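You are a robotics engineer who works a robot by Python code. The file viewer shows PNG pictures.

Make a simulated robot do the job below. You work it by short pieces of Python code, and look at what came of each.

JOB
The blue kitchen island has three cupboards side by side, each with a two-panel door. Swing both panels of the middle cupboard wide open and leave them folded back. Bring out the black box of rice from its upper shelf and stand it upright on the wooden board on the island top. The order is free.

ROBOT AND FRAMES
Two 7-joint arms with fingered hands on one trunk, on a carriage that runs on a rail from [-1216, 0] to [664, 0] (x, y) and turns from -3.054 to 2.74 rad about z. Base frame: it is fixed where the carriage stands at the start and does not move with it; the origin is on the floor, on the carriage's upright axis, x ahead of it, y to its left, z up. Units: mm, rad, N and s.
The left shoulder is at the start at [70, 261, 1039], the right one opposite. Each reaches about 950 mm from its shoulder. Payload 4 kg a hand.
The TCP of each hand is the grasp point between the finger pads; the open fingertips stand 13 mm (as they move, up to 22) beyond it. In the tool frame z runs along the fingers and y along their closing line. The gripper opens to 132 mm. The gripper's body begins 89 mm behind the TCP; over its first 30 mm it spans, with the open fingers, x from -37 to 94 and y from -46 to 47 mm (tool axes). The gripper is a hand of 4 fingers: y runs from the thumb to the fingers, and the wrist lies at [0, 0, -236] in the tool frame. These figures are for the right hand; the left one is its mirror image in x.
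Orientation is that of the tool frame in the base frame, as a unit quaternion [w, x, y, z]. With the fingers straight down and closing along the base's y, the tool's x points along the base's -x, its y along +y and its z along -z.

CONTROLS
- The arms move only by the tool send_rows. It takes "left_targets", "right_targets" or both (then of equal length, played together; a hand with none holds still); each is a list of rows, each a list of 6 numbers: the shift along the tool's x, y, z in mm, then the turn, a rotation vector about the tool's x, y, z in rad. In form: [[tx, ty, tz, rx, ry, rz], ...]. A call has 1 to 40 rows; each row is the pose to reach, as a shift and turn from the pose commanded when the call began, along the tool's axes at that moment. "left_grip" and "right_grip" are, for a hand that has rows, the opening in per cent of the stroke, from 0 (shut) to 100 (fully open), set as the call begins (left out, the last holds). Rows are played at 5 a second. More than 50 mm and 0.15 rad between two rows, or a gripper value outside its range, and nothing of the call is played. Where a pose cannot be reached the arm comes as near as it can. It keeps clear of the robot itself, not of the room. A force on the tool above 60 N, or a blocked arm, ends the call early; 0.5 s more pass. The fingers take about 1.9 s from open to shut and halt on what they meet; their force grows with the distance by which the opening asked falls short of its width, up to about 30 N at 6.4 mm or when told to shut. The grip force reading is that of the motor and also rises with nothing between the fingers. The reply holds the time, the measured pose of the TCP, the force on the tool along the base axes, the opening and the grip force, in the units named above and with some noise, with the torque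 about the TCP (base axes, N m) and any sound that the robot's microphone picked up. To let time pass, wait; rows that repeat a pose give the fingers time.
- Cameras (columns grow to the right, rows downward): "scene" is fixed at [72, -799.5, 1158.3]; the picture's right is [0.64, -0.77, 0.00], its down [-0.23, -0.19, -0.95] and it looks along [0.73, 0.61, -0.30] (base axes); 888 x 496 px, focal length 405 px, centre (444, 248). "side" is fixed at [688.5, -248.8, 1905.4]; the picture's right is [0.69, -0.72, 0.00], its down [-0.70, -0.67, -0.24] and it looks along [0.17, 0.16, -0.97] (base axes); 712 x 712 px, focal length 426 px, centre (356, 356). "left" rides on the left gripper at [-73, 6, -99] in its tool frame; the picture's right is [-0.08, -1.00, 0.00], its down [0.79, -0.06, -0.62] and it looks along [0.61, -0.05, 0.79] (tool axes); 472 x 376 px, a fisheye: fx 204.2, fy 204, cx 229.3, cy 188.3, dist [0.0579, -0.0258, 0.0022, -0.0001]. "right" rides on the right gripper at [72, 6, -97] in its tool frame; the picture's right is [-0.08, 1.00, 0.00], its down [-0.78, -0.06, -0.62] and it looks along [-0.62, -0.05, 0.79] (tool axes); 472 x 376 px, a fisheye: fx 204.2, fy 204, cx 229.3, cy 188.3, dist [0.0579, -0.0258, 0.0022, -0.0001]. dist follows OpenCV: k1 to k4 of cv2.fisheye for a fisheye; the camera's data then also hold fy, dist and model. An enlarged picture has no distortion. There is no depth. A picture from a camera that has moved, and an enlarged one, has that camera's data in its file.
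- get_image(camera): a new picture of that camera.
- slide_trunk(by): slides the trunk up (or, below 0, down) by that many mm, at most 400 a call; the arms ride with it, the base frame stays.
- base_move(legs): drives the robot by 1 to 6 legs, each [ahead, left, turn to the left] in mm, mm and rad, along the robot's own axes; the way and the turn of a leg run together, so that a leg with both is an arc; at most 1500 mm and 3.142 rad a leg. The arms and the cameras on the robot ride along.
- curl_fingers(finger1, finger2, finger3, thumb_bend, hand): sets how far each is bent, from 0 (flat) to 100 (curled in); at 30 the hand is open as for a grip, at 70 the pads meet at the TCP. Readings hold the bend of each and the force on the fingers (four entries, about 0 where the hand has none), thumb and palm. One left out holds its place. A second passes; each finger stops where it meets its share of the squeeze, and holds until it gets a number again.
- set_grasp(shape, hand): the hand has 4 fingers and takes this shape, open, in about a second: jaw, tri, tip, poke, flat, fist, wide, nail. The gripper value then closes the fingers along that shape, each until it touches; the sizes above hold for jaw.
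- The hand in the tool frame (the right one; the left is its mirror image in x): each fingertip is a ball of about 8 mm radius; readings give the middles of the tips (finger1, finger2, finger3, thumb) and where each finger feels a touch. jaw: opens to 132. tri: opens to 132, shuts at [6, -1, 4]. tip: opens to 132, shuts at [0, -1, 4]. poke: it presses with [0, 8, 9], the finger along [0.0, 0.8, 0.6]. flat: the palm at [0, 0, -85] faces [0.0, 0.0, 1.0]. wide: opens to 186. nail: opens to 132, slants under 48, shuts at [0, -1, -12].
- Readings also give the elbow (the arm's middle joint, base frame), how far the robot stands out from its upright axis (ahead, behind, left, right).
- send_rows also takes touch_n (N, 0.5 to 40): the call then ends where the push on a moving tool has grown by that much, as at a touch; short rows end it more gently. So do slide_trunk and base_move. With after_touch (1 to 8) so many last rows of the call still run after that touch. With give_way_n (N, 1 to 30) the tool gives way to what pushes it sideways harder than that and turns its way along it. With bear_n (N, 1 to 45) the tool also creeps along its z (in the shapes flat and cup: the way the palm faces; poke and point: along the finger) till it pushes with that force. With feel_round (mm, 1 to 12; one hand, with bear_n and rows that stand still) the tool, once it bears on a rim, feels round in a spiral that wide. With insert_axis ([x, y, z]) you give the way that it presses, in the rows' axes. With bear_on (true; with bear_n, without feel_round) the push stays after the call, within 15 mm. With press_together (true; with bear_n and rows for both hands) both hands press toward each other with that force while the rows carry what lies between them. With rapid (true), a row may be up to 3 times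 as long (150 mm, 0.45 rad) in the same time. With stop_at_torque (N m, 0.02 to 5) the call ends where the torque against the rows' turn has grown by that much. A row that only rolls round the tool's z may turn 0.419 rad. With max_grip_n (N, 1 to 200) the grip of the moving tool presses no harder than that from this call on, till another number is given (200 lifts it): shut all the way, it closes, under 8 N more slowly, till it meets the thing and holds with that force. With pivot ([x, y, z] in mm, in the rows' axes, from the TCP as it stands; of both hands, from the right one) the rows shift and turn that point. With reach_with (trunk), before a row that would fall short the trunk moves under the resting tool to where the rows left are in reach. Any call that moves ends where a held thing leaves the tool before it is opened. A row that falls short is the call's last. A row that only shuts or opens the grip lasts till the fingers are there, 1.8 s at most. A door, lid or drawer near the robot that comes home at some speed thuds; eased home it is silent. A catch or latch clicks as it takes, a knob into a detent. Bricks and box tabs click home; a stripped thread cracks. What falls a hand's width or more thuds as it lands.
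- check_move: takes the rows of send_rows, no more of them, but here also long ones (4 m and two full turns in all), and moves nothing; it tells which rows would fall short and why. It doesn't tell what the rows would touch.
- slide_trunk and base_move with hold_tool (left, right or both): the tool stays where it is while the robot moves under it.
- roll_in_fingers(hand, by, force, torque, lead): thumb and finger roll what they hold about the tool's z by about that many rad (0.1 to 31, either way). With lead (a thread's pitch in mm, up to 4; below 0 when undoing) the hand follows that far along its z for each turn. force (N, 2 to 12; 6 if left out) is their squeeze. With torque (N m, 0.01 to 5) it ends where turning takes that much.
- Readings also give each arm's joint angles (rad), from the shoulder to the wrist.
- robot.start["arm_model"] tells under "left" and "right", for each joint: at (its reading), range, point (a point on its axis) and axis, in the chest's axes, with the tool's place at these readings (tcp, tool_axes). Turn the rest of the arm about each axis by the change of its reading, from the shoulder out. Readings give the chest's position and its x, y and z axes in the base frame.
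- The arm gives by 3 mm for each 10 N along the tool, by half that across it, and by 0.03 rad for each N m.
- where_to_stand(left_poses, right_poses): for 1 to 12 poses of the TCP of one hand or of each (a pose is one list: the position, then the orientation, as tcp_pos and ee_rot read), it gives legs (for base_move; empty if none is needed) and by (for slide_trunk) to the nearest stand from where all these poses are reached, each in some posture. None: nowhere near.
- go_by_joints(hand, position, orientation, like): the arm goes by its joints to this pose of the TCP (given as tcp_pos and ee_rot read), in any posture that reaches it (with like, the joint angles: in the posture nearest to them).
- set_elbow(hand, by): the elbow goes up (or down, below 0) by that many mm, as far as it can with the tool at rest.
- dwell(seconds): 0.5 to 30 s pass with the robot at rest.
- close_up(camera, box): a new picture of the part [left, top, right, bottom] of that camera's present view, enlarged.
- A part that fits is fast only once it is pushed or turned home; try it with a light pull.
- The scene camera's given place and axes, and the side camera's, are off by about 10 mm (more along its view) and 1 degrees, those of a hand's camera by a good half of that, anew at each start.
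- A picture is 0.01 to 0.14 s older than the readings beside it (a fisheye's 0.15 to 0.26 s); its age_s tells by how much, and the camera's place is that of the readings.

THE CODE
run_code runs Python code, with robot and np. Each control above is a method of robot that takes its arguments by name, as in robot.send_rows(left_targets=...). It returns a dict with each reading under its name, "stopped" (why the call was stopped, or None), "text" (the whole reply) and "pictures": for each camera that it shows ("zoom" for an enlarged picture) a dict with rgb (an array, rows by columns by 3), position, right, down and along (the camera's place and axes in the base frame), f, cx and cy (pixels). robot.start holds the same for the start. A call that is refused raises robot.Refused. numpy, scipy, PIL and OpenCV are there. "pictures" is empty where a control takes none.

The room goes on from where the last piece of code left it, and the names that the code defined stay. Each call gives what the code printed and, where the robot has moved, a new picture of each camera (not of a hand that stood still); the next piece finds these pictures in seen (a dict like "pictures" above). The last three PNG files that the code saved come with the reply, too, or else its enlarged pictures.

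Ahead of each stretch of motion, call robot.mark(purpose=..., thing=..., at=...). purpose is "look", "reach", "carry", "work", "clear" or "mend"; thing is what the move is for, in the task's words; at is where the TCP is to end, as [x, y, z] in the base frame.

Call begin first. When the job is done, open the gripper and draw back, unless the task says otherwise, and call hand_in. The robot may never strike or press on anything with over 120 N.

Request:
begin()

```text
The code runs in /workdir/runs/start0.
t: 0.0
left_tcp_pos: [565.8, 168.8, 1194.5]
left_ee_rot: [0.0, -0.002, 1.0, 0.0]
left_force: [0.2, 0.0, -0.7]
left_torque: [-0.02, 0.0, 0.03]
left_opening: 132.0
left_gripper_force: 0.0
left_shape: jaw
left_bend: [30.0, 30.0, 30.0, 30.0]
left_finger forces: [0.0, 0.1, 0.1, 0.1, 0.1, 0.0]
left_fingertips: [[-22.6, 74.1, 4.8], [0.4, 74.7, 4.2], [22.8, 73.3, 4.5], [0.0, -75.5, 3.1]]
left_joint angles: [2.307, 0.354, -1.82, 0.899, -1.028, 2.011, -0.99]
left_elbow: [341.0, 362.7, 1276.3]
right_tcp_pos: [468.9, -302.2, 1246.9]
right_ee_rot: [0.001, 0.001, 1.0, 0.0]
right_force: [0.3, -0.6, 0.6]
right_torque: [0.01, 0.0, -0.04]
right_opening: 132.0
right_gripper_force: 0.0
right_shape: jaw
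right_bend: [30.0, 30.0, 30.0, 30.0]
right_finger forces: [0.1, 0.0, 0.1, 0.0, 0.0, 0.0]
right_fingertips: [[23.5, 74.6, 5.0], [-0.6, 73.6, 4.7], [-22.6, 74.2, 5.0], [-0.1, -75.2, 4.0]]
right_joint angles: [-0.37, 2.56, 0.768, 1.175, -0.737, 1.967, 1.932]
right_elbow: [209.9, -448.5, 1333.0]
trunk travel left (down, up): [-517.0, 423.0]
robot x, y, heading: [-2.3, 0.9, -0.0]
stands out: [874.0, 1426.0, 439.0, 529.0]
chest position: [0.5, 1.1, 1040.3]
chest axes: [[1.0, 0.0, 0.0], [0.0, 1.0, 0.0], [0.0, 0.0, 1.0]]
at 0 s; pictures: scene, right, left, side
```

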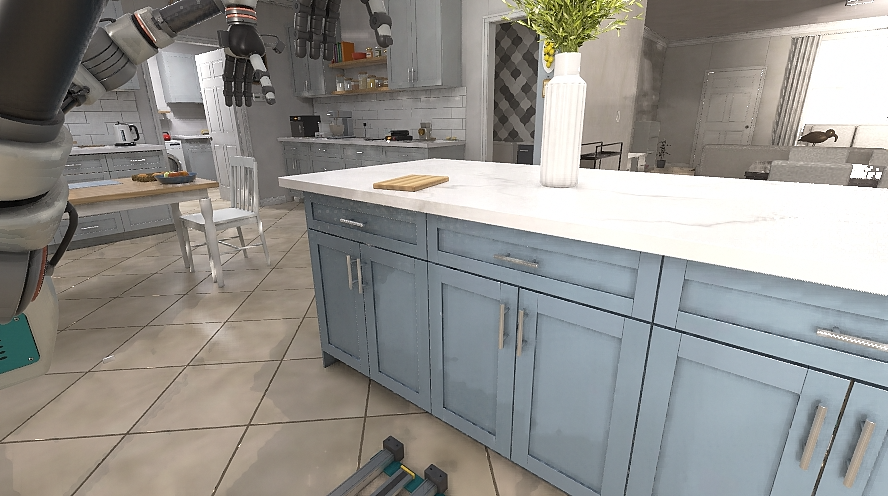

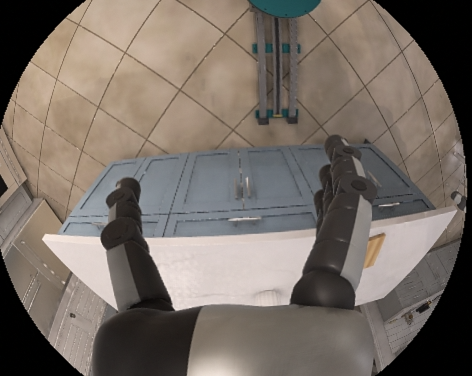

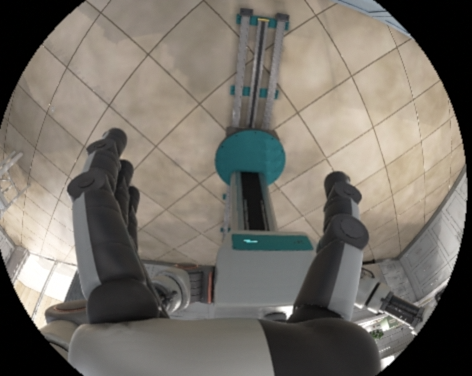

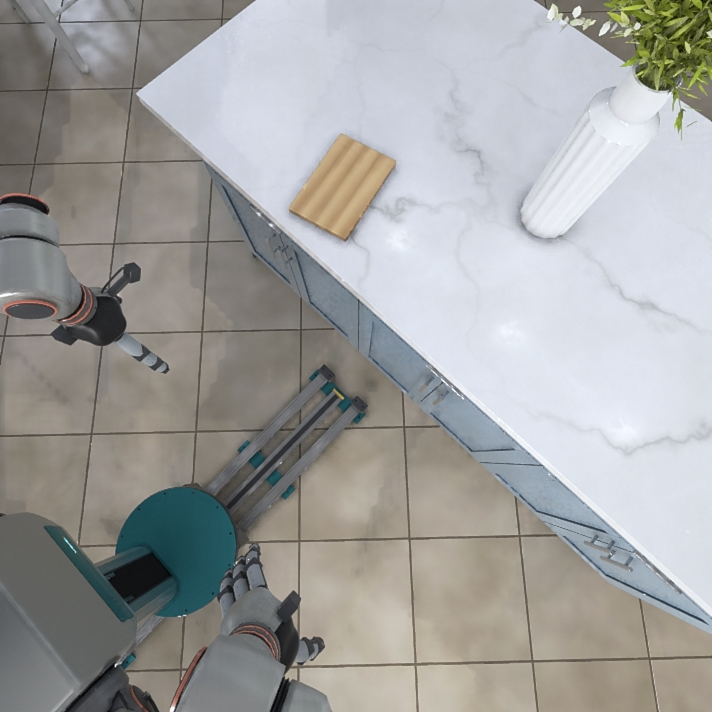

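```python
import numpy as np, json
from PIL import Image
print(robot.start.keys())
print(robot.start['arm_model'])
for k,v in robot.start['pictures'].items():
    print(k,{a:(b if a!='rgb' else b.shape) for a,b in v.items()})
r=robot.close_up(camera='scene',box=[400,200,700,496])
Z1=r['pictures']['zoom']; print({a:(b if a!='rgb' else b.shape) for a,b in Z1.items()})
r=robot.close_up(camera='side',box=[330,290,530,490])
Z2=r['pictures']['zoom']; print({a:(b if a!='rgb' else b.shape) for a,b in Z2.items()})
r=robot.close_up(camera='right',box=[170,120,320,250])
Z3=r['pictures']['zoom']; print({a:(b if a!='rgb' else b.shape) for a,b in Z3.items()})
```

```text
dict_keys(['stopped', 'text', 't', 'left_tcp_pos', 'left_ee_rot', 'left_force', 'left_torque', 'left_opening', 'left_gripper_force', 'left_shape', 'left_bend', 'left_finger forces', 'left_fingertips', 'left_joint angles', 'left_elbow', 'right_tcp_pos', 'right_ee_rot', 'right_force', 'right_torque', 'right_opening', 'right_gripper_force', 'right_shape', 'right_bend', 'right_finger forces', 'right_fingertips', 'right_joint angles', 'right_elbow', 'trunk travel left (down, up)', 'robot x, y, heading', 'stands out', 'chest position', 'chest axes', 'pictures', 'arm_model'])
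{'left': {'at': [2.3075, 0.35378, -1.82108, 0.8985, -1.0287, 2.00992, -0.9903], 'range': [[-1.15192, 2.96706], [-0.40143, 2.56563], [-2.56563, 2.56563], [0.03491, 2.51327], [-2.86234, 2.86234], [-2.00713, 2.00713], [-3.00197, 3.00197]], 'point': [[70.0, 187.9, 0.0], [70.0, 261.0, 0.0], [147.7, 299.7, 70.5], [341.9, 361.6, 236.1], [430.9, 335.5, 295.7], [565.7, 170.0, 391.3], [565.7, 170.0, 336.3]], 'axis': [[0.0, -1.0, 0.0], [-0.6718, 0.0, 0.7407], [-0.6948, -0.3465, -0.6302], [0.5873, 0.2324, -0.7753], [-0.7575, 0.4953, -0.4254], [0.5473, 0.837, -0.0001], [-0.0002, 0.0002, 1.0]], 'slides': [False, False, False, False, False, False, False], 'tcp': [565.7, 170.0, 155.0], 'tool_axes': [[-1.0, -0.0014, -0.0002], [-0.0014, 1.0, -0.0002], [0.0002, -0.0002, -1.0]]}, 'right': {'at': [-0.37018, 2.56005, 0.76829, 1.17548, -0.73653, 1.96716, 1.93208], 'range': [[-1.15192, 2.96706], [-0.40143, 2.56563], [-2.56563, 2.56563], [0.03491, 2.51327], [-2.86234, 2.86234], [-2.00713, 2.00713], [-3.00197, 3.00197]], 'point': [[70.0, -188.0, 0.0], [70.0, -261.1, 0.0], [103.8, -322.5, 87.1], [208.0, -447.5, 293.2], [298.1, -436.2, 355.7], [469.1, -302.7, 443.0], [469.2, -302.6, 388.0]], 'axis': [[0.0, -1.0, 0.0], [-0.9323, 0.0, 0.3618], [0.3023, -0.5494, 0.779], [-0.505, 0.6008, 0.6197], [0.8625, 0.3243, 0.3885], [-0.3523, 0.9359, 0.0009], [0.002, 0.0017, -1.0]], 'slides': [False, False, False, False, False, False, False], 'tcp': [469.6, -302.3, 206.7], 'tool_axes': [[-1.0, 0.0013, -0.002], [0.0013, 1.0, 0.0017], [0.002, 0.0017, -1.0]]}}
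scene {'position': array([  72. , -799.5, 1158.3]), 'right': array([ 0.6439, -0.7651,  0.    ]), 'down': array([-0.2303, -0.1938, -0.9536]), 'along': array([ 0.7296,  0.6141, -0.301 ]), 'f': 404.9, 'cx': 444.0, 'cy': 248.0, 'age_s': 0.032, 'rgb': (496, 888, 3)}
right {'position': array([ 397.7, -297.6, 1342.9]), 'right': array([0.0794, 0.9969, 0.0021]), 'down': array([ 0.784 , -0.0637,  0.6175]), 'along': array([ 0.6157, -0.0474, -0.7866]), 'f': 204.2, 'cx': 229.3, 'cy': 188.3, 'fy': 204.0, 'dist': array([ 0.0579, -0.0258,  0.0022, -0.0001]), 'model': 'fisheye', 'age_s': 0.19, 'rgb': (376, 472, 3)}
left {'position': array([ 638.8,  174.3, 1293.1]), 'right': array([ 0.0781, -0.997 ,  0.0019]), 'down': array([-0.7844, -0.0602,  0.6173]), 'along': array([-0.6153, -0.0498, -0.7867]), 'f': 204.2, 'cx': 229.3, 'cy': 188.3, 'fy': 204.0, 'dist': array([ 0.0579, -0.0258,  0.0022, -0.0001]), 'model': 'fisheye', 'age_s': 0.252, 'rgb': (376, 472, 3)}
side {'position': array([ 688.5, -248.8, 1905.4]), 'right': array([ 0.6893, -0.7245,  0.    ]), 'down': array([-0.7038, -0.6696, -0.2374]), 'along': array([ 0.172 ,  0.1636, -0.9714]), 'f': 426.4, 'cx': 356.0, 'cy': 356.0, 'age_s': 0.031, 'rgb': (712, 712, 3)}
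{'position': array([  72. , -799.5, 1158.3]), 'right': array([ 0.6439, -0.7651,  0.    ]), 'down': array([-0.2303, -0.1938, -0.9536]), 'along': array([ 0.7296,  0.6141, -0.301 ]), 'f': 678.5, 'cx': 266.4, 'cy': 80.4, 'age_s': 0.032, 'rgb': (496, 888, 3)}
{'position': array([ 688.5, -248.8, 1905.4]), 'right': array([ 0.6893, -0.7245,  0.    ]), 'down': array([-0.7038, -0.6696, -0.2374]), 'along': array([ 0.172 ,  0.1636, -0.9714]), 'f': 1517.8, 'cx': 92.6, 'cy': 235.0, 'age_s': 0.031, 'rgb': (712, 712, 3)}
{'position': array([ 397.7, -297.6, 1342.9]), 'right': array([0.0794, 0.9969, 0.0021]), 'down': array([ 0.784 , -0.0637,  0.6175]), 'along': array([ 0.6157, -0.0474, -0.7866]), 'f': 593.7, 'cx': 182.4, 'cy': 247.0, 'age_s': 0.19, 'rgb': (472, 472, 3)}
at 0 s; pictures: 002_zoom.png, 003_zoom.png, 004_zoom.png
```

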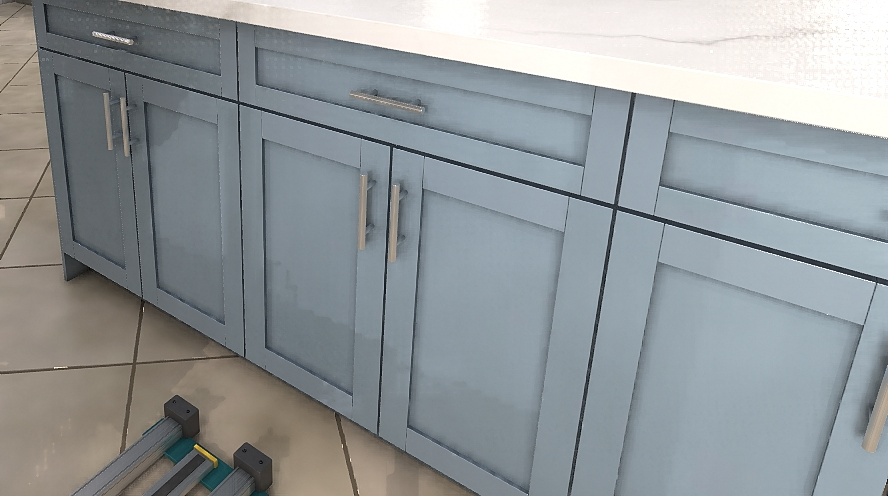

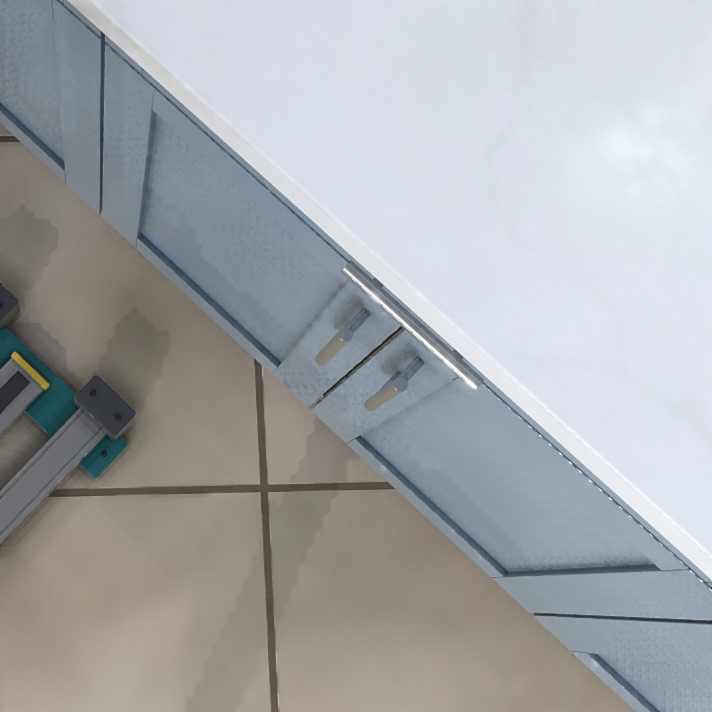

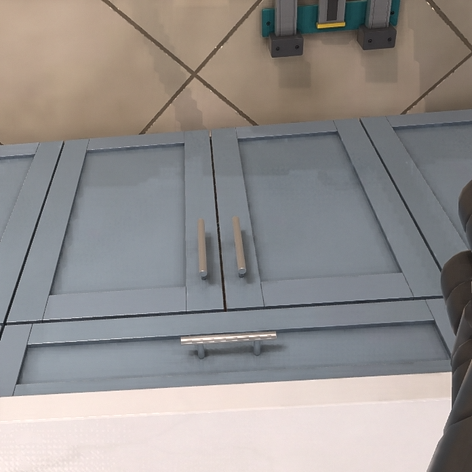

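```python
import cv2
from scipy.spatial.transform import Rotation as Rot
np.set_printoptions(precision=3,suppress=True,linewidth=160)
def ray(P,u,v):
    if P.get('model')=='fisheye':
        K=np.array([[P['f'],0,P['cx']],[0,P['fy'],P['cy']],[0,0,1]])
        xd=(u-P['cx'])/P['f']; yd=(v-P['cy'])/P['fy']; td=np.hypot(xd,yd); k=P['dist']; t=td
        for i in range(30):
            t=td/(1+k[0]*t**2+k[1]*t**4+k[2]*t**6+k[3]*t**8)
        s=np.sin(t)/max(td,1e-9)
        d=P['right']*xd*s+P['down']*yd*s+P['along']*np.cos(t)
    else:
        d=P['right']*(u-P['cx'])/P['f']+P['down']*(v-P['cy'])/P['f']+P['along']
    return np.array(P['position'],float),d/np.linalg.norm(d)
def proj(P,X):
    d=np.array(X,float)-P['position']; x,y,z=d@P['right'],d@P['down'],d@P['along']
    if P.get('model')=='fisheye':
        r=np.hypot(x,y); t=np.arctan2(r,z); k=P['dist']; td=t*(1+k[0]*t**2+k[1]*t**4+k[2]*t**6+k[3]*t**8)
        return np.array([P['cx']+P['f']*td*x/r,P['cy']+P['fy']*td*y/r])
    return np.array([P['cx']+P['f']*x/z,P['cy']+P['f']*y/z])
def tri(obs):
    A=np.zeros((3,3));b=np.zeros(3);R=[]
    for P,u,v in obs:
        o,d=ray(P,u,v);M=np.eye(3)-np.outer(d,d);A+=M;b+=M@o;R.append((o,M))
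    X=np.linalg.solve(A,b)
    return X,[round(float(np.linalg.norm(M@(X-o))),1) for o,M in R]
def onplane(P,u,v,ax,val):
    o,d=ray(P,u,v);return o+d*(val-o[ax])/d[ax]
S0=robot.start['pictures']
feats={
 'L handle top':[(Z1,364,175),(Z3,241,271),(Z2,349,332)],
 'L handle bot':[(Z1,361,250),(Z3,236,218),(Z2,320,361)],
 'R handle top':[(Z1,396,185),(Z3,203,273),(Z2,400,382)],
 'R handle bot':[(Z1,393,262),(Z3,201,220),(Z2,369,407)],
 'seam top':[(Z1,392,147),(Z3,225,309),(Z2,401,329)],
 'seam bot':[(Z1,378,435),(Z3,210,131),(Z2,312,408)],
 'L hinge top':[(Z1,239,102),(Z3,443,297)],
 'L hinge bot':[(Z1,244,358),(Z3,360,118),(Z2,101,213)],
 'R hinge top':[(Z1,616,207),(Z3,4,324)],
 'R hinge bot':[(Z3,64,141),(Z2,534,614)],
 'drawer L':[(Z1,351,95),(Z3,276,335),(Z2,345,270)],
 'drawer R':[(Z1,424,109),(Z3,181,340),(Z2,477,387)],
}
for k,o in feats.items(): print(k,*tri(o))
r=robot.close_up(camera='scene',box=[270,140,470,250]);Z4=r['pictures']['zoom']
r=robot.close_up(camera='side',box=[250,100,430,280]);Z5=r['pictures']['zoom']
r=robot.close_up(camera='scene',box=[460,270,560,380]);Z6=r['pictures']['zoom']
```

```text
L handle top [ 993.227 -249.822  653.539] [5.6, 4.2, 4.2]
L handle bot [ 992.826 -248.886  509.061] [3.8, 2.5, 1.3]
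R handle top [ 992.333 -309.197  653.761] [2.8, 3.1, 2.5]
R handle bot [ 992.875 -310.519  509.352] [1.2, 1.0, 0.2]
seam top [1015.328 -281.048  707.867] [0.7, 1.4, 1.9]
seam bot [1038.973 -280.213   83.575] [4.6, 5.5, 1.3]
L hinge top [985.42   27.013 730.536] [9.4, 9.4]
L hinge bot [1037.748   70.795   78.839] [7.8, 6.5, 1.7]
R hinge top [1030.696 -623.458  703.036] [4.8, 4.8]
R hinge bot [1032.29  -622.443  104.671] [0.8, 0.8]
drawer L [ 993.489 -215.492  790.088] [4.4, 3.1, 4.0]
drawer R [ 994.171 -345.446  792.926] [3.3, 5.4, 2.9]
at 0 s; pictures: 005_zoom.png, 006_zoom.png, 007_zoom.png
```

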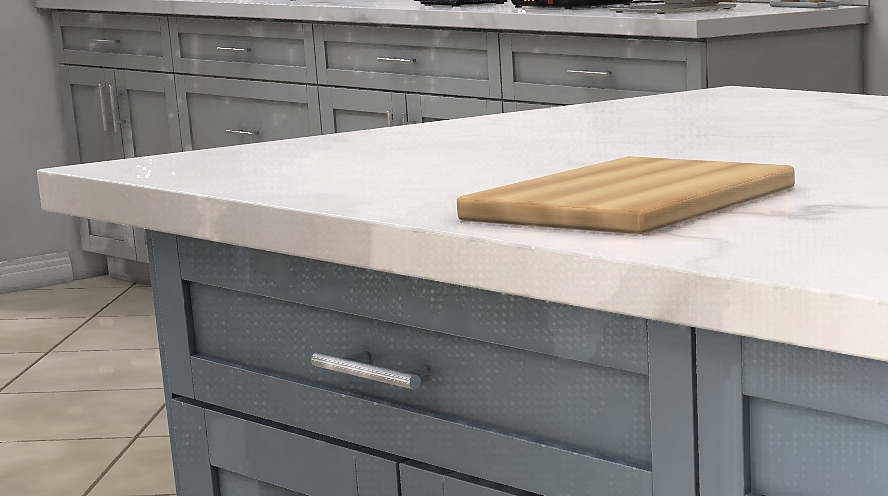

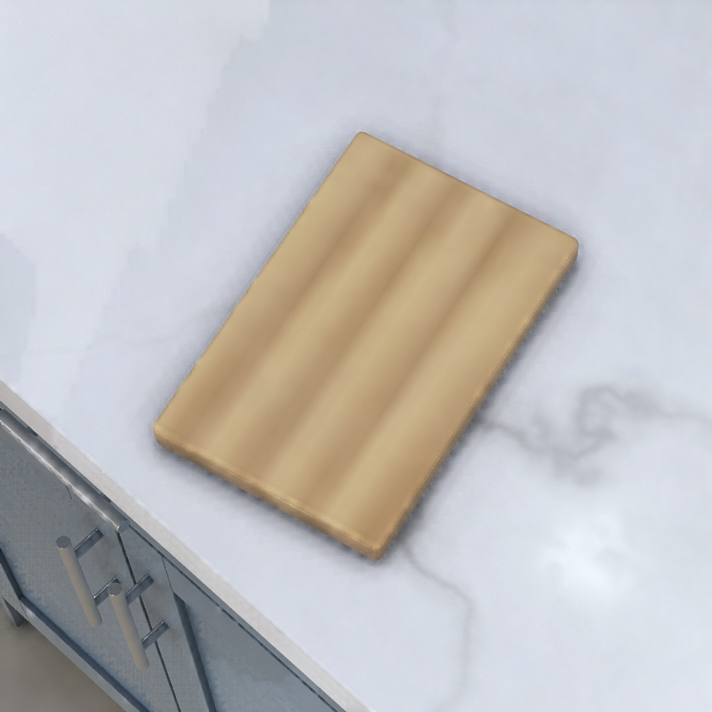

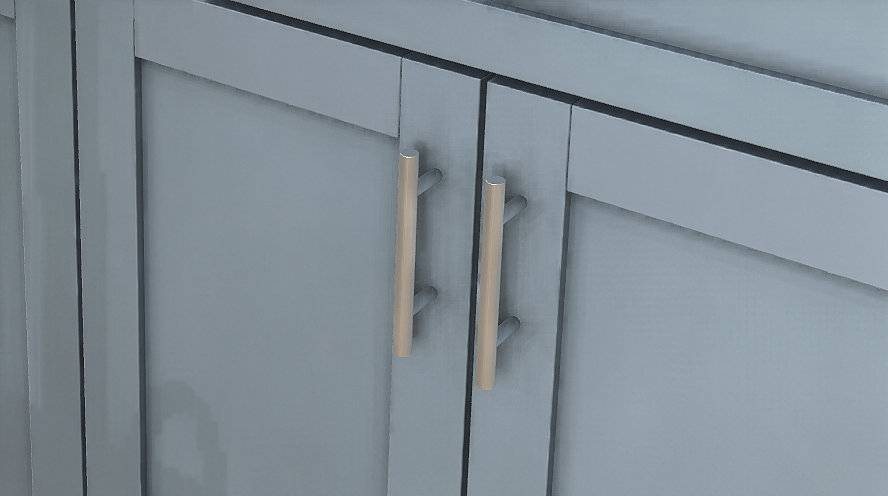

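```python
for k,o in {'b near-left':[(Z4,457,198),(Z5,153,428)],'b near-right':[(Z4,641,212),(Z5,379,549)],'b far-right':[(Z4,795,167),(Z5,579,241)],'b far-left':[(Z4,630,156),(Z5,361,130)],
  'counter corner':[(Z4,37,170),(S0['side'],137,94)],'vase base':[(S0['scene'],558,184),(S0['side'],546,217)],
  'rail end R':[(Z1,252,451),(Z2,106,404),(Z3,287,47)],'rail end L':[(Z1,181,403),(S0['side'],324,372),(Z3,377,39)]}.items(): print(k,*tri(o))
AM=robot.start['arm_model']
def q2R(q): return Rot.from_quat([q[1],q[2],q[3],q[0]]).as_matrix()
def R2q(R):
    q=Rot.from_matrix(R).as_quat(); return [float(q[3]),float(q[0]),float(q[1]),float(q[2])]
def fk(h,q,chest=(np.zeros(3),np.eye(3))):
    m=AM[h];R=np.eye(3);t=np.zeros(3);pts=[];axs=[]
    for i in range(7):
        a=np.array(m['axis'][i]);a=a/np.linalg.norm(a);p=np.array(m['point'][i])
        pts.append(R@p+t);axs.append(R@a)
        Ri=Rot.from_rotvec(a*(q[i]-m['at'][i])).as_matrix()
        t=R@(p-Ri@p)+t;R=R@Ri
    c,C=chest
    return C@(R@np.array(m['tcp'])+t)+c, C@R@np.array(m['tool_axes']).T, np.array(pts)@C.T+c, np.array(axs)@C.T
for h in ['left','right']:
    p,R,pts,_=fk(h,robot.start[h+'_joint angles'],(np.array(robot.start['chest position']),np.eye(3)))
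    print(p,R2q(R)); print(np.linalg.norm(pts[3]-pts[1]),np.linalg.norm(pts[5]-pts[3]))
def toolR(h,yaw,pitch=0,roll=0):
    # fingers along heading yaw, pitched down; camera on top
    z=np.array([1.,0,0]); x=np.array([0,0,1.]) if h=='right' else np.array([0,0,-1.])
    R=np.column_stack([x,np.cross(z,x),z])
    return Rot.from_euler('ZYX',[yaw,pitch,roll],degrees=True).as_matrix()@R
def pose(p,R): return [float(a) for a in p]+R2q(R)
def rz(a): return Rot.from_euler('z',a,degrees=True).as_matrix()
HL=np.array([1020,63,581.]);HR=np.array([1020,-623,581.]);gL=np.array([993,-249.5,581]);gR=np.array([993,-310,581.])
Lp=[pose(HL+rz(-a)@(gL-HL),toolR('left',y)) for a,y in [(0,-15),(45,-45),(90,-70),(120,-90)]]
Rp=[pose(HR+rz(a)@(gR-HR),toolR('right',y)) for a,y in [(0,0),(45,25),(90,55)]]
print(np.array(Lp),np.array(Rp))
print(robot.where_to_stand(left_poses=Lp,right_poses=Rp)['text'])
```

```text
b near-left [1014.294  310.141  942.903] [9.4, 9.4]
b near-right [1052.548  144.483  944.665] [8.7, 8.7]
b far-right [1303.628  201.753  948.676] [7.4, 7.4]
b far-left [1266.729  366.522  947.826] [8.2, 8.2]
counter corner [979.428 897.019 915.691] [12.6, 12.6]
vase base [1448.924 -180.861  941.699] [5.1, 5.1]
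rail end R [871.46  -96.887  50.488] [5.9, 2.9, 6.3]
rail end L [867.663 106.011  48.836] [4.7, 10.3, 14.4]
[ 565.777  170.945 1195.279] [-0.0006463106680168584, -0.0002482325942140056, 0.999999691504699, -0.0003710169893843339]
373.8892644247211 332.9947554767892
[ 470.236 -301.424 1247.093] [0.0013059560642852456, 0.0009717764531419034, 0.9999983740417957, 0.0007759143302805994]
373.8384673724897 334.0342386354331
[[ 993.    -249.5    581.       0.701    0.092    0.701   -0.092]
 [ 779.937 -138.879  581.       0.653    0.271    0.653   -0.271]
 [ 707.5     90.     581.       0.579    0.406    0.579   -0.406]
 [ 762.867  242.633  581.       0.5      0.5      0.5     -0.5  ]] [[ 993.    -310.     581.       0.       0.707    0.       0.707]
 [ 779.584 -420.767  581.      -0.153    0.69     0.153    0.69 ]
 [ 707.    -650.     581.      -0.327    0.627    0.327    0.627]]
legs: [[375.2, -0.1, 0.0]]
by: -300.0
at 0 s; pictures: scene, side
```

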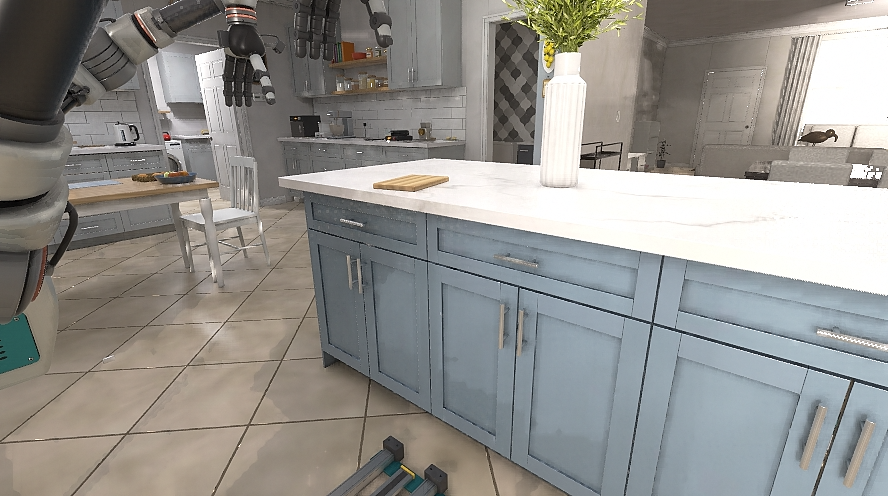

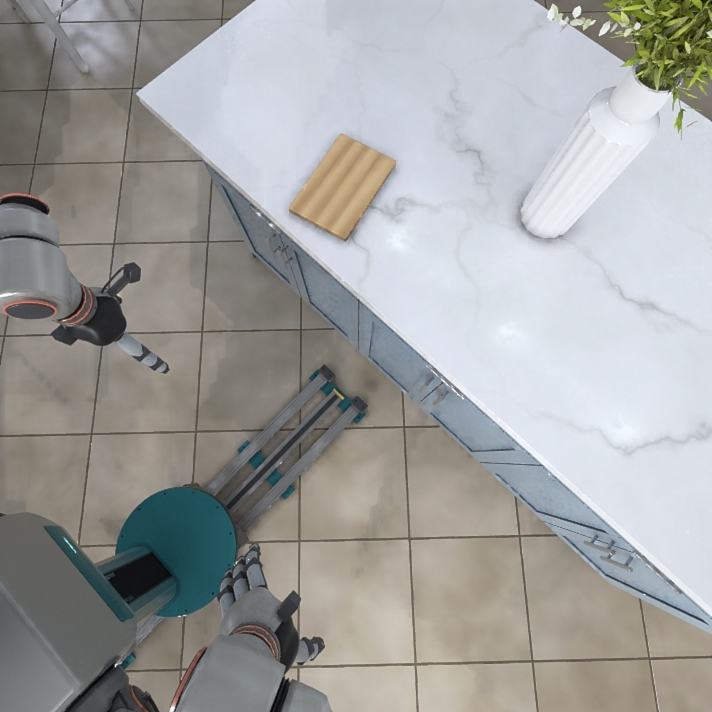

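```python
from scipy.optimize import least_squares
def chest(bx,hd,z): return (np.array([bx,0,z],float),rz(hd))
def ik(h,p,R,ch,q0,w=0.02):
    lo,hi=np.array(AM[h]['range']).T
    q0=np.clip(np.array(q0,float),lo+1e-3,hi-1e-3)
    def f(q):
        a,B,_,_=fk(h,q,ch)
        return np.r_[(a-p)/200,Rot.from_matrix(B@R.T).as_rotvec(),w*(q-q0)]
    s=least_squares(f,q0,bounds=(lo,hi),max_nfev=60)
    e=s.fun; return s.x,np.linalg.norm(e[:3])*200,np.linalg.norm(e[3:6])
def margin(h,q):
    lo,hi=np.array(AM[h]['range']).T; return float(np.min(np.minimum(q-lo,hi-q)))
def sols(h,p,R,ch,n=25,seed=0):
    rng=np.random.default_rng(seed);lo,hi=np.array(AM[h]['range']).T;out=[]
    for i in range(n):
        q,e,r=ik(h,p,R,ch,rng.uniform(lo,hi),w=0.002)
        if e<2 and r<0.01: out.append(q)
    return out
import time;t0=time.time()
ch=chest(300,0,780)
for h,p,R in [('left',gL,toolR('left',-20)),('right',gR,toolR('right',0))]:
    print(h)
    for q in sorted(sols(h,p,R,ch),key=lambda q:q[0]): print(q,round(margin(h,q),2),fk(h,q,ch)[2][3].round())
print(time.time()-t0)
```

```text
left
[ 0.558 -0.401 -0.671  1.351  2.384  0.624 -0.84 ] 0.0 [568.  97. 509.]
[ 0.558 -0.401 -0.671  1.351  2.385  0.624 -0.841] 0.0 [568.  97. 509.]
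[ 0.626 -0.385 -0.957  0.998 -1.15  -0.659  3.002] 0.0 [581.  97. 519.]
[ 0.626 -0.385 -0.957  0.998 -1.15  -0.659  3.002] 0.0 [581.  97. 519.]
[ 0.626 -0.385 -0.957  0.998 -1.15  -0.659  3.002] 0.0 [581.  97. 519.]
[ 0.626 -0.385 -0.957  0.998 -1.15  -0.659  3.002] 0.0 [581.  97. 519.]
[ 0.841 -0.234 -1.058  1.329  2.508  0.896 -0.437] 0.17 [646. 148. 554.]
[ 0.942 -0.229 -1.488  1.049 -0.725 -0.945 -3.002] 0.0 [659. 146. 573.]
[ 0.989 -0.219 -1.561  1.058 -0.67  -0.977 -2.957] 0.04 [668. 150. 584.]
[ 1.037 -0.212 -1.633  1.068 -0.614 -1.008 -2.911] 0.09 [677. 152. 596.]
[ 1.31  -0.219 -1.652  1.257  2.861  1.151  0.109] 0.0 [714. 150. 686.]
right
[ 0.168  0.291  0.099  1.947 -2.862  0.556 -1.539] 0.0 [ 460. -371.  434.]
[ 0.168  0.291  0.099  1.947 -2.862  0.556 -1.539] 0.0 [ 460. -371.  434.]
[ 0.168  0.291  0.099  1.947 -2.862  0.556 -1.539] 0.0 [ 460. -371.  434.]
[ 0.171  0.073  0.249  1.905 -2.646  0.567 -1.969] 0.22 [ 463. -296.  420.]
[ 0.19  -0.057  0.34   1.887 -2.546  0.601 -2.203] 0.32 [ 470. -250.  420.]
[ 0.2    0.464 -0.385  1.895 -0.548 -0.581  2.568] 0.43 [ 466. -417.  454.]
[ 0.299 -0.401  0.305  2.056  0.255 -0.781  0.919] 0.0 [ 501. -124.  458.]
[ 0.317 -0.401  0.636  1.863 -2.406  0.769 -2.726] 0.0 [ 503. -133.  455.]
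[ 0.317 -0.401  0.636  1.863 -2.406  0.769 -2.726] 0.0 [ 503. -133.  455.]
[ 0.317 -0.401  0.636  1.863 -2.406  0.769 -2.726] 0.0 [ 503. -133.  455.]
[ 0.32   0.721 -0.648  1.869 -0.698 -0.686  3.002] 0.0 [ 486. -493.  510.]
[ 0.321  0.721 -0.648  1.869 -0.698 -0.686  3.002] 0.0 [ 486. -493.  510.]
[ 0.321  0.721 -0.648  1.869 -0.698 -0.686  3.002] 0.0 [ 486. -493.  510.]
[ 0.474  0.89  -0.589  2.061  2.862  0.807 -0.368] 0.0 [ 506. -540.  571.]
[ 0.516  0.895 -0.954  1.862 -0.742 -0.803 -3.002] 0.0 [ 511. -536.  569.]
[ 0.676  0.985 -0.868  2.072  2.804  0.896 -0.163] 0.06 [ 527. -558.  617.]
[ 0.914  1.019 -1.482  1.863 -0.735 -0.957 -2.718] 0.28 [ 547. -562.  647.]
[ 1.118  1.03  -1.74   1.866 -0.718 -1.021 -2.609] 0.39 [ 564. -565.  680.]
[ 1.837  0.792 -2.383  2.072  2.807  1.312  0.657] 0.06 [ 643. -511.  831.]
2.9625210762023926
at 0 s; pictures: none, as the robot has not moved
```

```python
r=robot.close_up(camera='scene',box=[190,0,400,120])
r=robot.close_up(camera='side',box=[20,230,200,410])
from scipy.optimize import minimize
def swivel_set(h,p,R,ch,n=40):
    return sols(h,p,R,ch,n=n)
def track(h,poses,ch,q0,w=0.01):
    lo,hi=np.array(AM[h]['range']).T;mid=(lo+hi)/2;out=[];q=np.array(q0)
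    for p,R in poses:
        def f(x):
            a,B,_,_=fk(h,x,ch)
            return np.r_[(a-p)/20,10*Rot.from_matrix(B@R.T).as_rotvec(),0.05*(x-q),0.3*np.maximum(0,0.6-np.minimum(x-lo,hi-x))]
        s=least_squares(f,np.clip(q,lo+1e-3,hi-1e-3),bounds=(lo,hi),max_nfev=60);q=s.x
        out.append((q,np.linalg.norm(s.fun[:3])*20,np.linalg.norm(s.fun[3:6])/10))
    return out
def show(h,tr,ch,step=1):
    for q,e,r in tr[::step]: print(q.round(2),'m',round(margin(h,q),2),'err',round(e,1),round(r,3),'elb',fk(h,q,ch)[2][3].round(),'wr',fk(h,q,ch)[2][5].round())
angs=np.arange(0,136,15)
for bx,hd,z in [(330,0,760),(330,-15,760),(280,-20,700)]:
    ch=chest(bx,hd,z);print(bx,hd,z)
    P=[(HL+rz(-a)@(gL-HL),toolR('left',np.interp(a,[0,135],[-15,-100]))) for a in angs]
    for q0 in ([0.84,-0.2,-1.06,1.33,2.5,0.9,-0.44],[1,-0.2,-1.56,1.06,-0.67,-0.98,-2.9],[0.5,-0.2,-0.5,1.3,-1.3,-0.6,2.7]):
        show('left',track('left',P,ch,q0),ch,3);print()
```

```text
330 0 760
[ 0.83 -0.27 -1.09  1.42  2.47  1.08 -0.46] m 0.14 err 0.0 0.0 elb [669. 136. 532.] wr [ 765. -188.  581.]
[ 1.04  0.31 -1.54  2.34  2.77  1.21 -0.26] m 0.09 err 0.1 0.001 elb [715. 346. 577.] wr [608.  23. 581.]
[ 0.58  1.28 -0.97  2.51  2.86 -0.11 -0.16] m 0.0 err 2.2 0.013 elb [488. 610. 658.] wr [637. 315. 578.]
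[ 0.37  0.83 -0.03  1.62  2.47 -1.68  0.39] m 0.33 err 0.0 0.0 elb [520. 536. 537.] wr [859. 536. 581.]

[ 1.36 -0.27 -2.05  1.24 -0.18 -1.34 -2.66] m 0.13 err 0.0 0.0 elb [741. 135. 673.] wr [ 765. -188.  581.]
[ 1.43  0.17 -2.24  2.14 -0.62 -1.42 -2.66] m 0.33 err 0.0 0.0 elb [765. 299. 688.] wr [608.  23. 581.]
[ 1.46  1.22 -2.03  2.3  -2.2  -0.39 -1.39] m 0.21 err 0.0 0.0 elb [551. 602. 729.] wr [633. 314. 581.]
[ 1.85  1.06 -2.36  1.43 -2.86 -1.5  -0.52] m 0.0 err 0.0 0.001 elb [601. 574. 794.] wr [859. 536. 581.]

[ 0.61 -0.4  -1.04  1.09 -1.09 -0.85  2.94] m 0.0 err 0.1 0.001 elb [604.  91. 497.] wr [ 765. -188.  581.]
[ 0.29  0.16 -1.24  2.14 -0.65 -0.78  2.43] m 0.38 err 0.0 0.0 elb [516. 293. 406.] wr [608.  23. 581.]
[ 0.1   1.13 -0.87  2.43 -0.23  0.16  2.51] m 0.08 err 0.1 0.0 elb [437. 588. 583.] wr [633. 314. 581.]
[ 1.37  1.2  -1.98  1.5   0.05  1.45  2.53] m 0.47 err 0.0 0.0 elb [555. 598. 716.] wr [859. 536. 581.]

330 -15 760
[ 0.73 -0.01 -0.94  1.7   2.44  1.22 -0.55] m 0.39 err 0.0 0.0 elb [712. 138. 496.] wr [ 765. -188.  581.]
[ 0.52  0.51 -1.08  2.51  2.72  1.15 -0.63] m 0.0 err 0.3 0.001 elb [682. 338. 474.] wr [608.  23. 581.]
[-0.82  1.13  0.38  2.51  2.86 -0.39 -0.28] m 0.0 err 19.3 0.112 elb [468. 588. 638.] wr [664. 325. 549.]
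[-0.21  0.88  0.61  1.77  2.54 -1.7   0.39] m 0.31 err 0.0 0.0 elb [521. 527. 535.] wr [859. 536. 581.]

[ 1.42  0.04 -2.07  1.53 -0.15 -1.57 -2.64] m 0.36 err 0.0 0.0 elb [816. 127. 688.] wr [ 765. -188.  581.]
[ 1.3   0.42 -2.21  2.3  -0.71 -1.59 -2.8 ] m 0.2 err 0.1 0.001 elb [820. 273. 649.] wr [608.  23. 581.]
[ 0.92  1.63 -1.64  2.43 -2.23 -0.48 -1.49] m 0.08 err 0.1 0.0 elb [569. 593. 752.] wr [633. 314. 581.]
[-0.72  2.05 -0.19  1.54 -2.6  -1.63 -0.87] m 0.26 err 0.0 0.0 elb [680. 521. 864.] wr [859. 536. 581.]

[ 0.53 -0.19 -0.88  1.38 -1.07 -0.97  2.8 ] m 0.2 err 0.1 0.001 elb [633.  92. 458.] wr [ 765. -188.  581.]
[ 0.1   0.27 -1.05  2.29 -0.79 -0.84  2.42] m 0.23 err 0.0 0.0 elb [534. 292. 397.] wr [608.  23. 581.]
[-0.85  0.98 -0.    2.51 -0.45  0.28  2.59] m 0.0 err 0.1 0.001 elb [414. 568. 599.] wr [633. 314. 581.]
[-0.68  1.39  0.16  1.62 -0.13  1.47  2.62] m 0.38 err 0.1 0.0 elb [546. 593. 693.] wr [859. 536. 581.]

280 -20 700
[ 0.76  0.02 -0.72  1.72  2.53  1.17 -0.73] m 0.33 err 0.0 0.0 elb [689. 117. 447.] wr [ 765. -188.  581.]
[ 0.88  0.64 -1.15  2.51  2.86  1.29 -0.41] m 0.0 err 11.7 0.033 elb [739. 324. 509.] wr [614.  14. 568.]
[-1.    1.14  0.82  2.51  2.86 -0.43 -0.01] m 0.0 err 23.3 0.135 elb [460. 583. 609.] wr [679. 329. 554.]
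[-0.15  0.91  0.75  1.71  2.56 -1.73  0.54] m 0.27 err 0.0 0.0 elb [532. 513. 487.] wr [859. 536. 581.]

[ 1.59  0.17 -2.1   1.6  -0.03 -1.51 -2.62] m 0.39 err 0.0 0.0 elb [797. 130. 690.] wr [ 765. -188.  581.]
[ 1.52  0.58 -2.21  2.4  -0.57 -1.54 -2.75] m 0.12 err 0.1 0.0 elb [802. 284. 664.] wr [608.  23. 581.]
[ 0.56  1.83 -1.11  2.45 -2.15 -0.52 -1.31] m 0.06 err 0.0 0.0 elb [538. 575. 765.] wr [633. 314. 581.]
[-0.47  2.06 -0.39  1.47 -2.55 -1.71 -0.75] m 0.3 err 0.0 0.0 elb [644. 501. 835.] wr [859. 536. 581.]

[ 0.66 -0.11 -0.79  1.44 -0.9  -1.02  2.67] m 0.29 err 0.0 0.0 elb [641.  78. 423.] wr [ 765. -188.  581.]
[ 0.31  0.36 -1.    2.39 -0.59 -1.05  2.42] m 0.12 err 0.1 0.0 elb [591. 278. 365.] wr [608.  23. 581.]
[-0.89  0.97  0.35  2.51 -0.59  0.32  3.  ] m 0.0 err 0.5 0.003 elb [412. 563. 550.] wr [634. 315. 580.]
[-0.76  1.32  0.47  1.55 -0.17  1.53  2.84] m 0.16 err 0.1 0.001 elb [527. 575. 623.] wr [859. 536. 581.]
at 0 s; pictures: 010_zoom.png, 011_zoom.png
```

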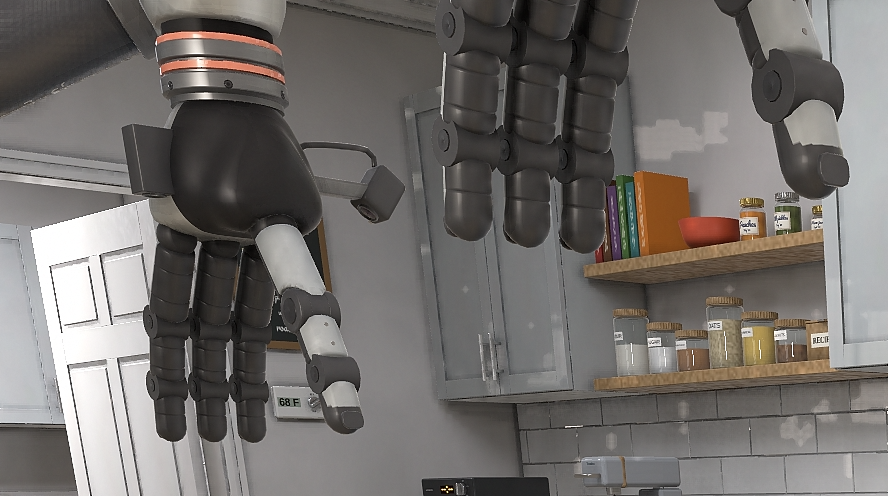

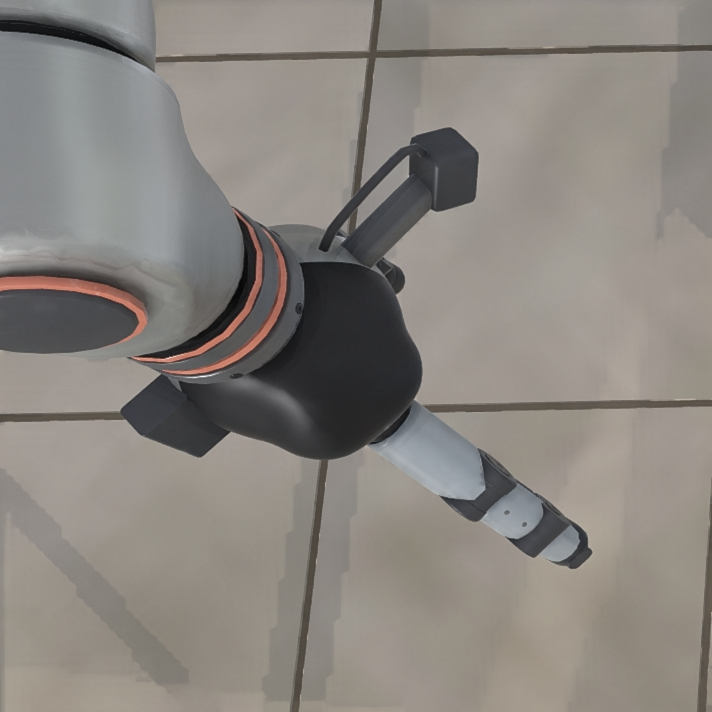

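```python
def summ(h,tr): return round(min(margin(h,q) for q,e,r in tr),2), round(max(e for q,e,r in tr),1), round(max(np.abs(tr[i+1][0]-tr[i][0]).max() for i in range(len(tr)-1)),2)
angs=np.arange(0,121,15)
t0=time.time()
for bx,hd,z in [(300,0,800),(340,0,860),(300,-10,860),(260,-15,860),(260,-15,760),(330,-10,920)]:
    ch=chest(bx,hd,z)
    P=[(HL+rz(-a)@(gL-HL),toolR('left',np.interp(a,[0,45,90,120],[-18,-35,-60,-85]))) for a in angs]
    o=[summ('left',track('left',P,ch,q0)) for q0 in ([0.84,-0.2,-1.06,1.33,2.5,0.9,-0.44],[1,-0.2,-1.56,1.06,-0.67,-0.98,-2.9],[0.5,-0.2,-0.5,1.3,-1.3,-0.6,2.7])]
    P=[(HR+rz(a)@(gR-HR),toolR('right',np.interp(a,[0,45,90],[0,20,55]))) for a in angs[:7]]
    o2=[summ('right',track('right',P,ch,q0)) for q0 in ([0.17,0.07,0.25,1.9,-2.65,0.57,-1.97],[1.12,1.03,-1.74,1.87,-0.72,-1.02,-2.6],[1.84,0.79,-2.38,2.07,2.8,1.31,0.66],[0.2,0.3,-0.2,1.9,-0.3,-0.58,2.2])]
    print((bx,hd,z),o,'\n    ',o2)
print(time.time()-t0)
```

```text
(300, 0, 800) [(0.0, np.float64(1.7), np.float64(0.78)), (0.03, np.float64(0.1), np.float64(1.0)), (0.0, np.float64(3.2), np.float64(0.66))] 
     [(0.0, np.float64(14.3), np.float64(0.52)), (0.05, np.float64(0.1), np.float64(0.79)), (0.1, np.float64(0.1), np.float64(0.78)), (0.24, np.float64(0.1), np.float64(0.57))]
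(340, 0, 860) [(0.0, np.float64(0.2), np.float64(0.7)), (0.04, np.float64(0.1), np.float64(0.85)), (0.0, np.float64(7.0), np.float64(0.5))] 
     [(0.0, np.float64(26.6), np.float64(0.6)), (0.17, np.float64(0.0), np.float64(0.72)), (0.13, np.float64(0.1), np.float64(0.62)), (0.27, np.float64(0.1), np.float64(0.63))]
(300, -10, 860) [(0.0, np.float64(0.2), np.float64(0.7)), (0.0, np.float64(0.1), np.float64(0.84)), (0.0, np.float64(4.3), np.float64(0.41))] 
     [(0.0, np.float64(29.6), np.float64(0.55)), (0.2, np.float64(0.1), np.float64(0.73)), (0.27, np.float64(0.1), np.float64(0.75)), (0.32, np.float64(0.1), np.float64(0.87))]
(260, -15, 860) [(0.0, np.float64(0.1), np.float64(0.89)), (0.0, np.float64(0.1), np.float64(0.79)), (0.0, np.float64(4.5), np.float64(0.42))] 
     [(0.0, np.float64(33.6), np.float64(0.57)), (0.09, np.float64(1.7), np.float64(1.0)), (0.23, np.float64(0.3), np.float64(0.91)), (0.23, np.float64(0.3), np.float64(0.99))]
(260, -15, 760) [(0.0, np.float64(25.2), np.float64(0.69)), (0.08, np.float64(0.1), np.float64(1.4)), (0.0, np.float64(0.1), np.float64(0.54))] 
     [(0.0, np.float64(13.9), np.float64(0.61)), (0.07, np.float64(0.1), np.float64(0.9)), (0.02, np.float64(0.1), np.float64(1.24)), (0.42, np.float64(0.0), np.float64(0.83))]
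(330, -10, 920) [(0.07, np.float64(0.1), np.float64(0.76)), (0.07, np.float64(0.0), np.float64(0.66)), (0.0, np.float64(10.3), np.float64(0.59))] 
     [(0.06, np.float64(0.5), np.float64(0.86)), (0.06, np.float64(0.5), np.float64(0.86)), (0.2, np.float64(0.1), np.float64(0.81)), (0.2, np.float64(0.2), np.float64(1.05))]
11.6002676486969
at 0 s; pictures: none, as the robot has not moved
```

```python
from scipy.spatial.transform import Slerp
ST=dict(robot.start)
def upd(r):
    for k,v in r.items():
        if k not in('pictures','text'): ST[k]=v
    return r
def cur(h): return np.array(ST[h+'_tcp_pos'],float), q2R(ST[h+'_ee_rot'])
def curch(): return np.array(ST['chest position'],float), np.array(ST['chest axes'],float).T
def rows_of(poses,p0,R0):
    return [list(map(float,np.r_[R0.T@(p-p0),Rot.from_matrix(R0.T@R).as_rotvec()])) for p,R in poses]
def as_now(poses,ch):
    c,C=curch(); c2,C2=ch
    return [(c+C@C2.T@(p-c2),C@C2.T@R) for p,R in poses]
def chk(h,poses,ch=None):
    if ch is not None: poses=as_now(poses,ch)
    return robot.check_move(**{h+'_targets':rows_of(poses,*cur(h))})
def larc(a,yaw,pitch=0): return (HL+rz(-a)@(gL-HL),toolR('left',yaw,pitch))
def rarc(a,yaw,pitch=0): return (HR+rz(a)@(gR-HR),toolR('right',yaw,pitch))
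def back(P,d): return (P[0]-P[1][:,2]*d,P[1])
ch=chest(320,0,820)
P=[back(larc(0,-18),100)]+[larc(a,np.interp(a,[0,45,90,120],[-18,-35,-60,-85])) for a in np.arange(0,121,10)]
r=chk('left',P,ch);print(r.keys());print(r['text'])
P=[back(rarc(0,0),100)]+[rarc(a,np.interp(a,[0,45,90],[0,20,55])) for a in np.arange(0,91,10)]
r=chk('right',P,ch);print(r['text'])
```

```text
dict_keys(['stopped', 'text', 'left hand would fall short', 'left fingertips at the last pose, as now bent (base frame)', 'pictures'])
left hand would fall short: row 1, 2, 3, 4, 5, 6, 7, 8, 9, 10, 11, 12, 13, 14 (row 1: joint 2, 5 at its end (1 is at the shoulder); short by 27.0 mm and 0.07 rad; another posture of the arm reaches the last pose; with reach_with the robot looks for a place from which the rows are in reach)
left fingertips at the last pose, as now bent (base frame): [[518.0, 246.0, 824.0], [518.0, 246.0, 801.0], [518.0, 246.0, 778.0], [368.0, 235.0, 801.0]]
right hand would fall short: row 1, 2, 3, 4, 5, 6, 7, 8, 9 (row 1: joint 3, 7 at its end (1 is at the shoulder); short by 140.0 mm and 0.96 rad; another posture of the arm reaches the last pose; with reach_with the robot looks for a place from which the rows are in reach)
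right fingertips at the last pose, as now bent (base frame): [[452.0, -687.0, 823.0], [452.0, -687.0, 800.0], [452.0, -687.0, 777.0], [329.0, -602.0, 800.0]]
at 0 s; pictures: scene, side
```

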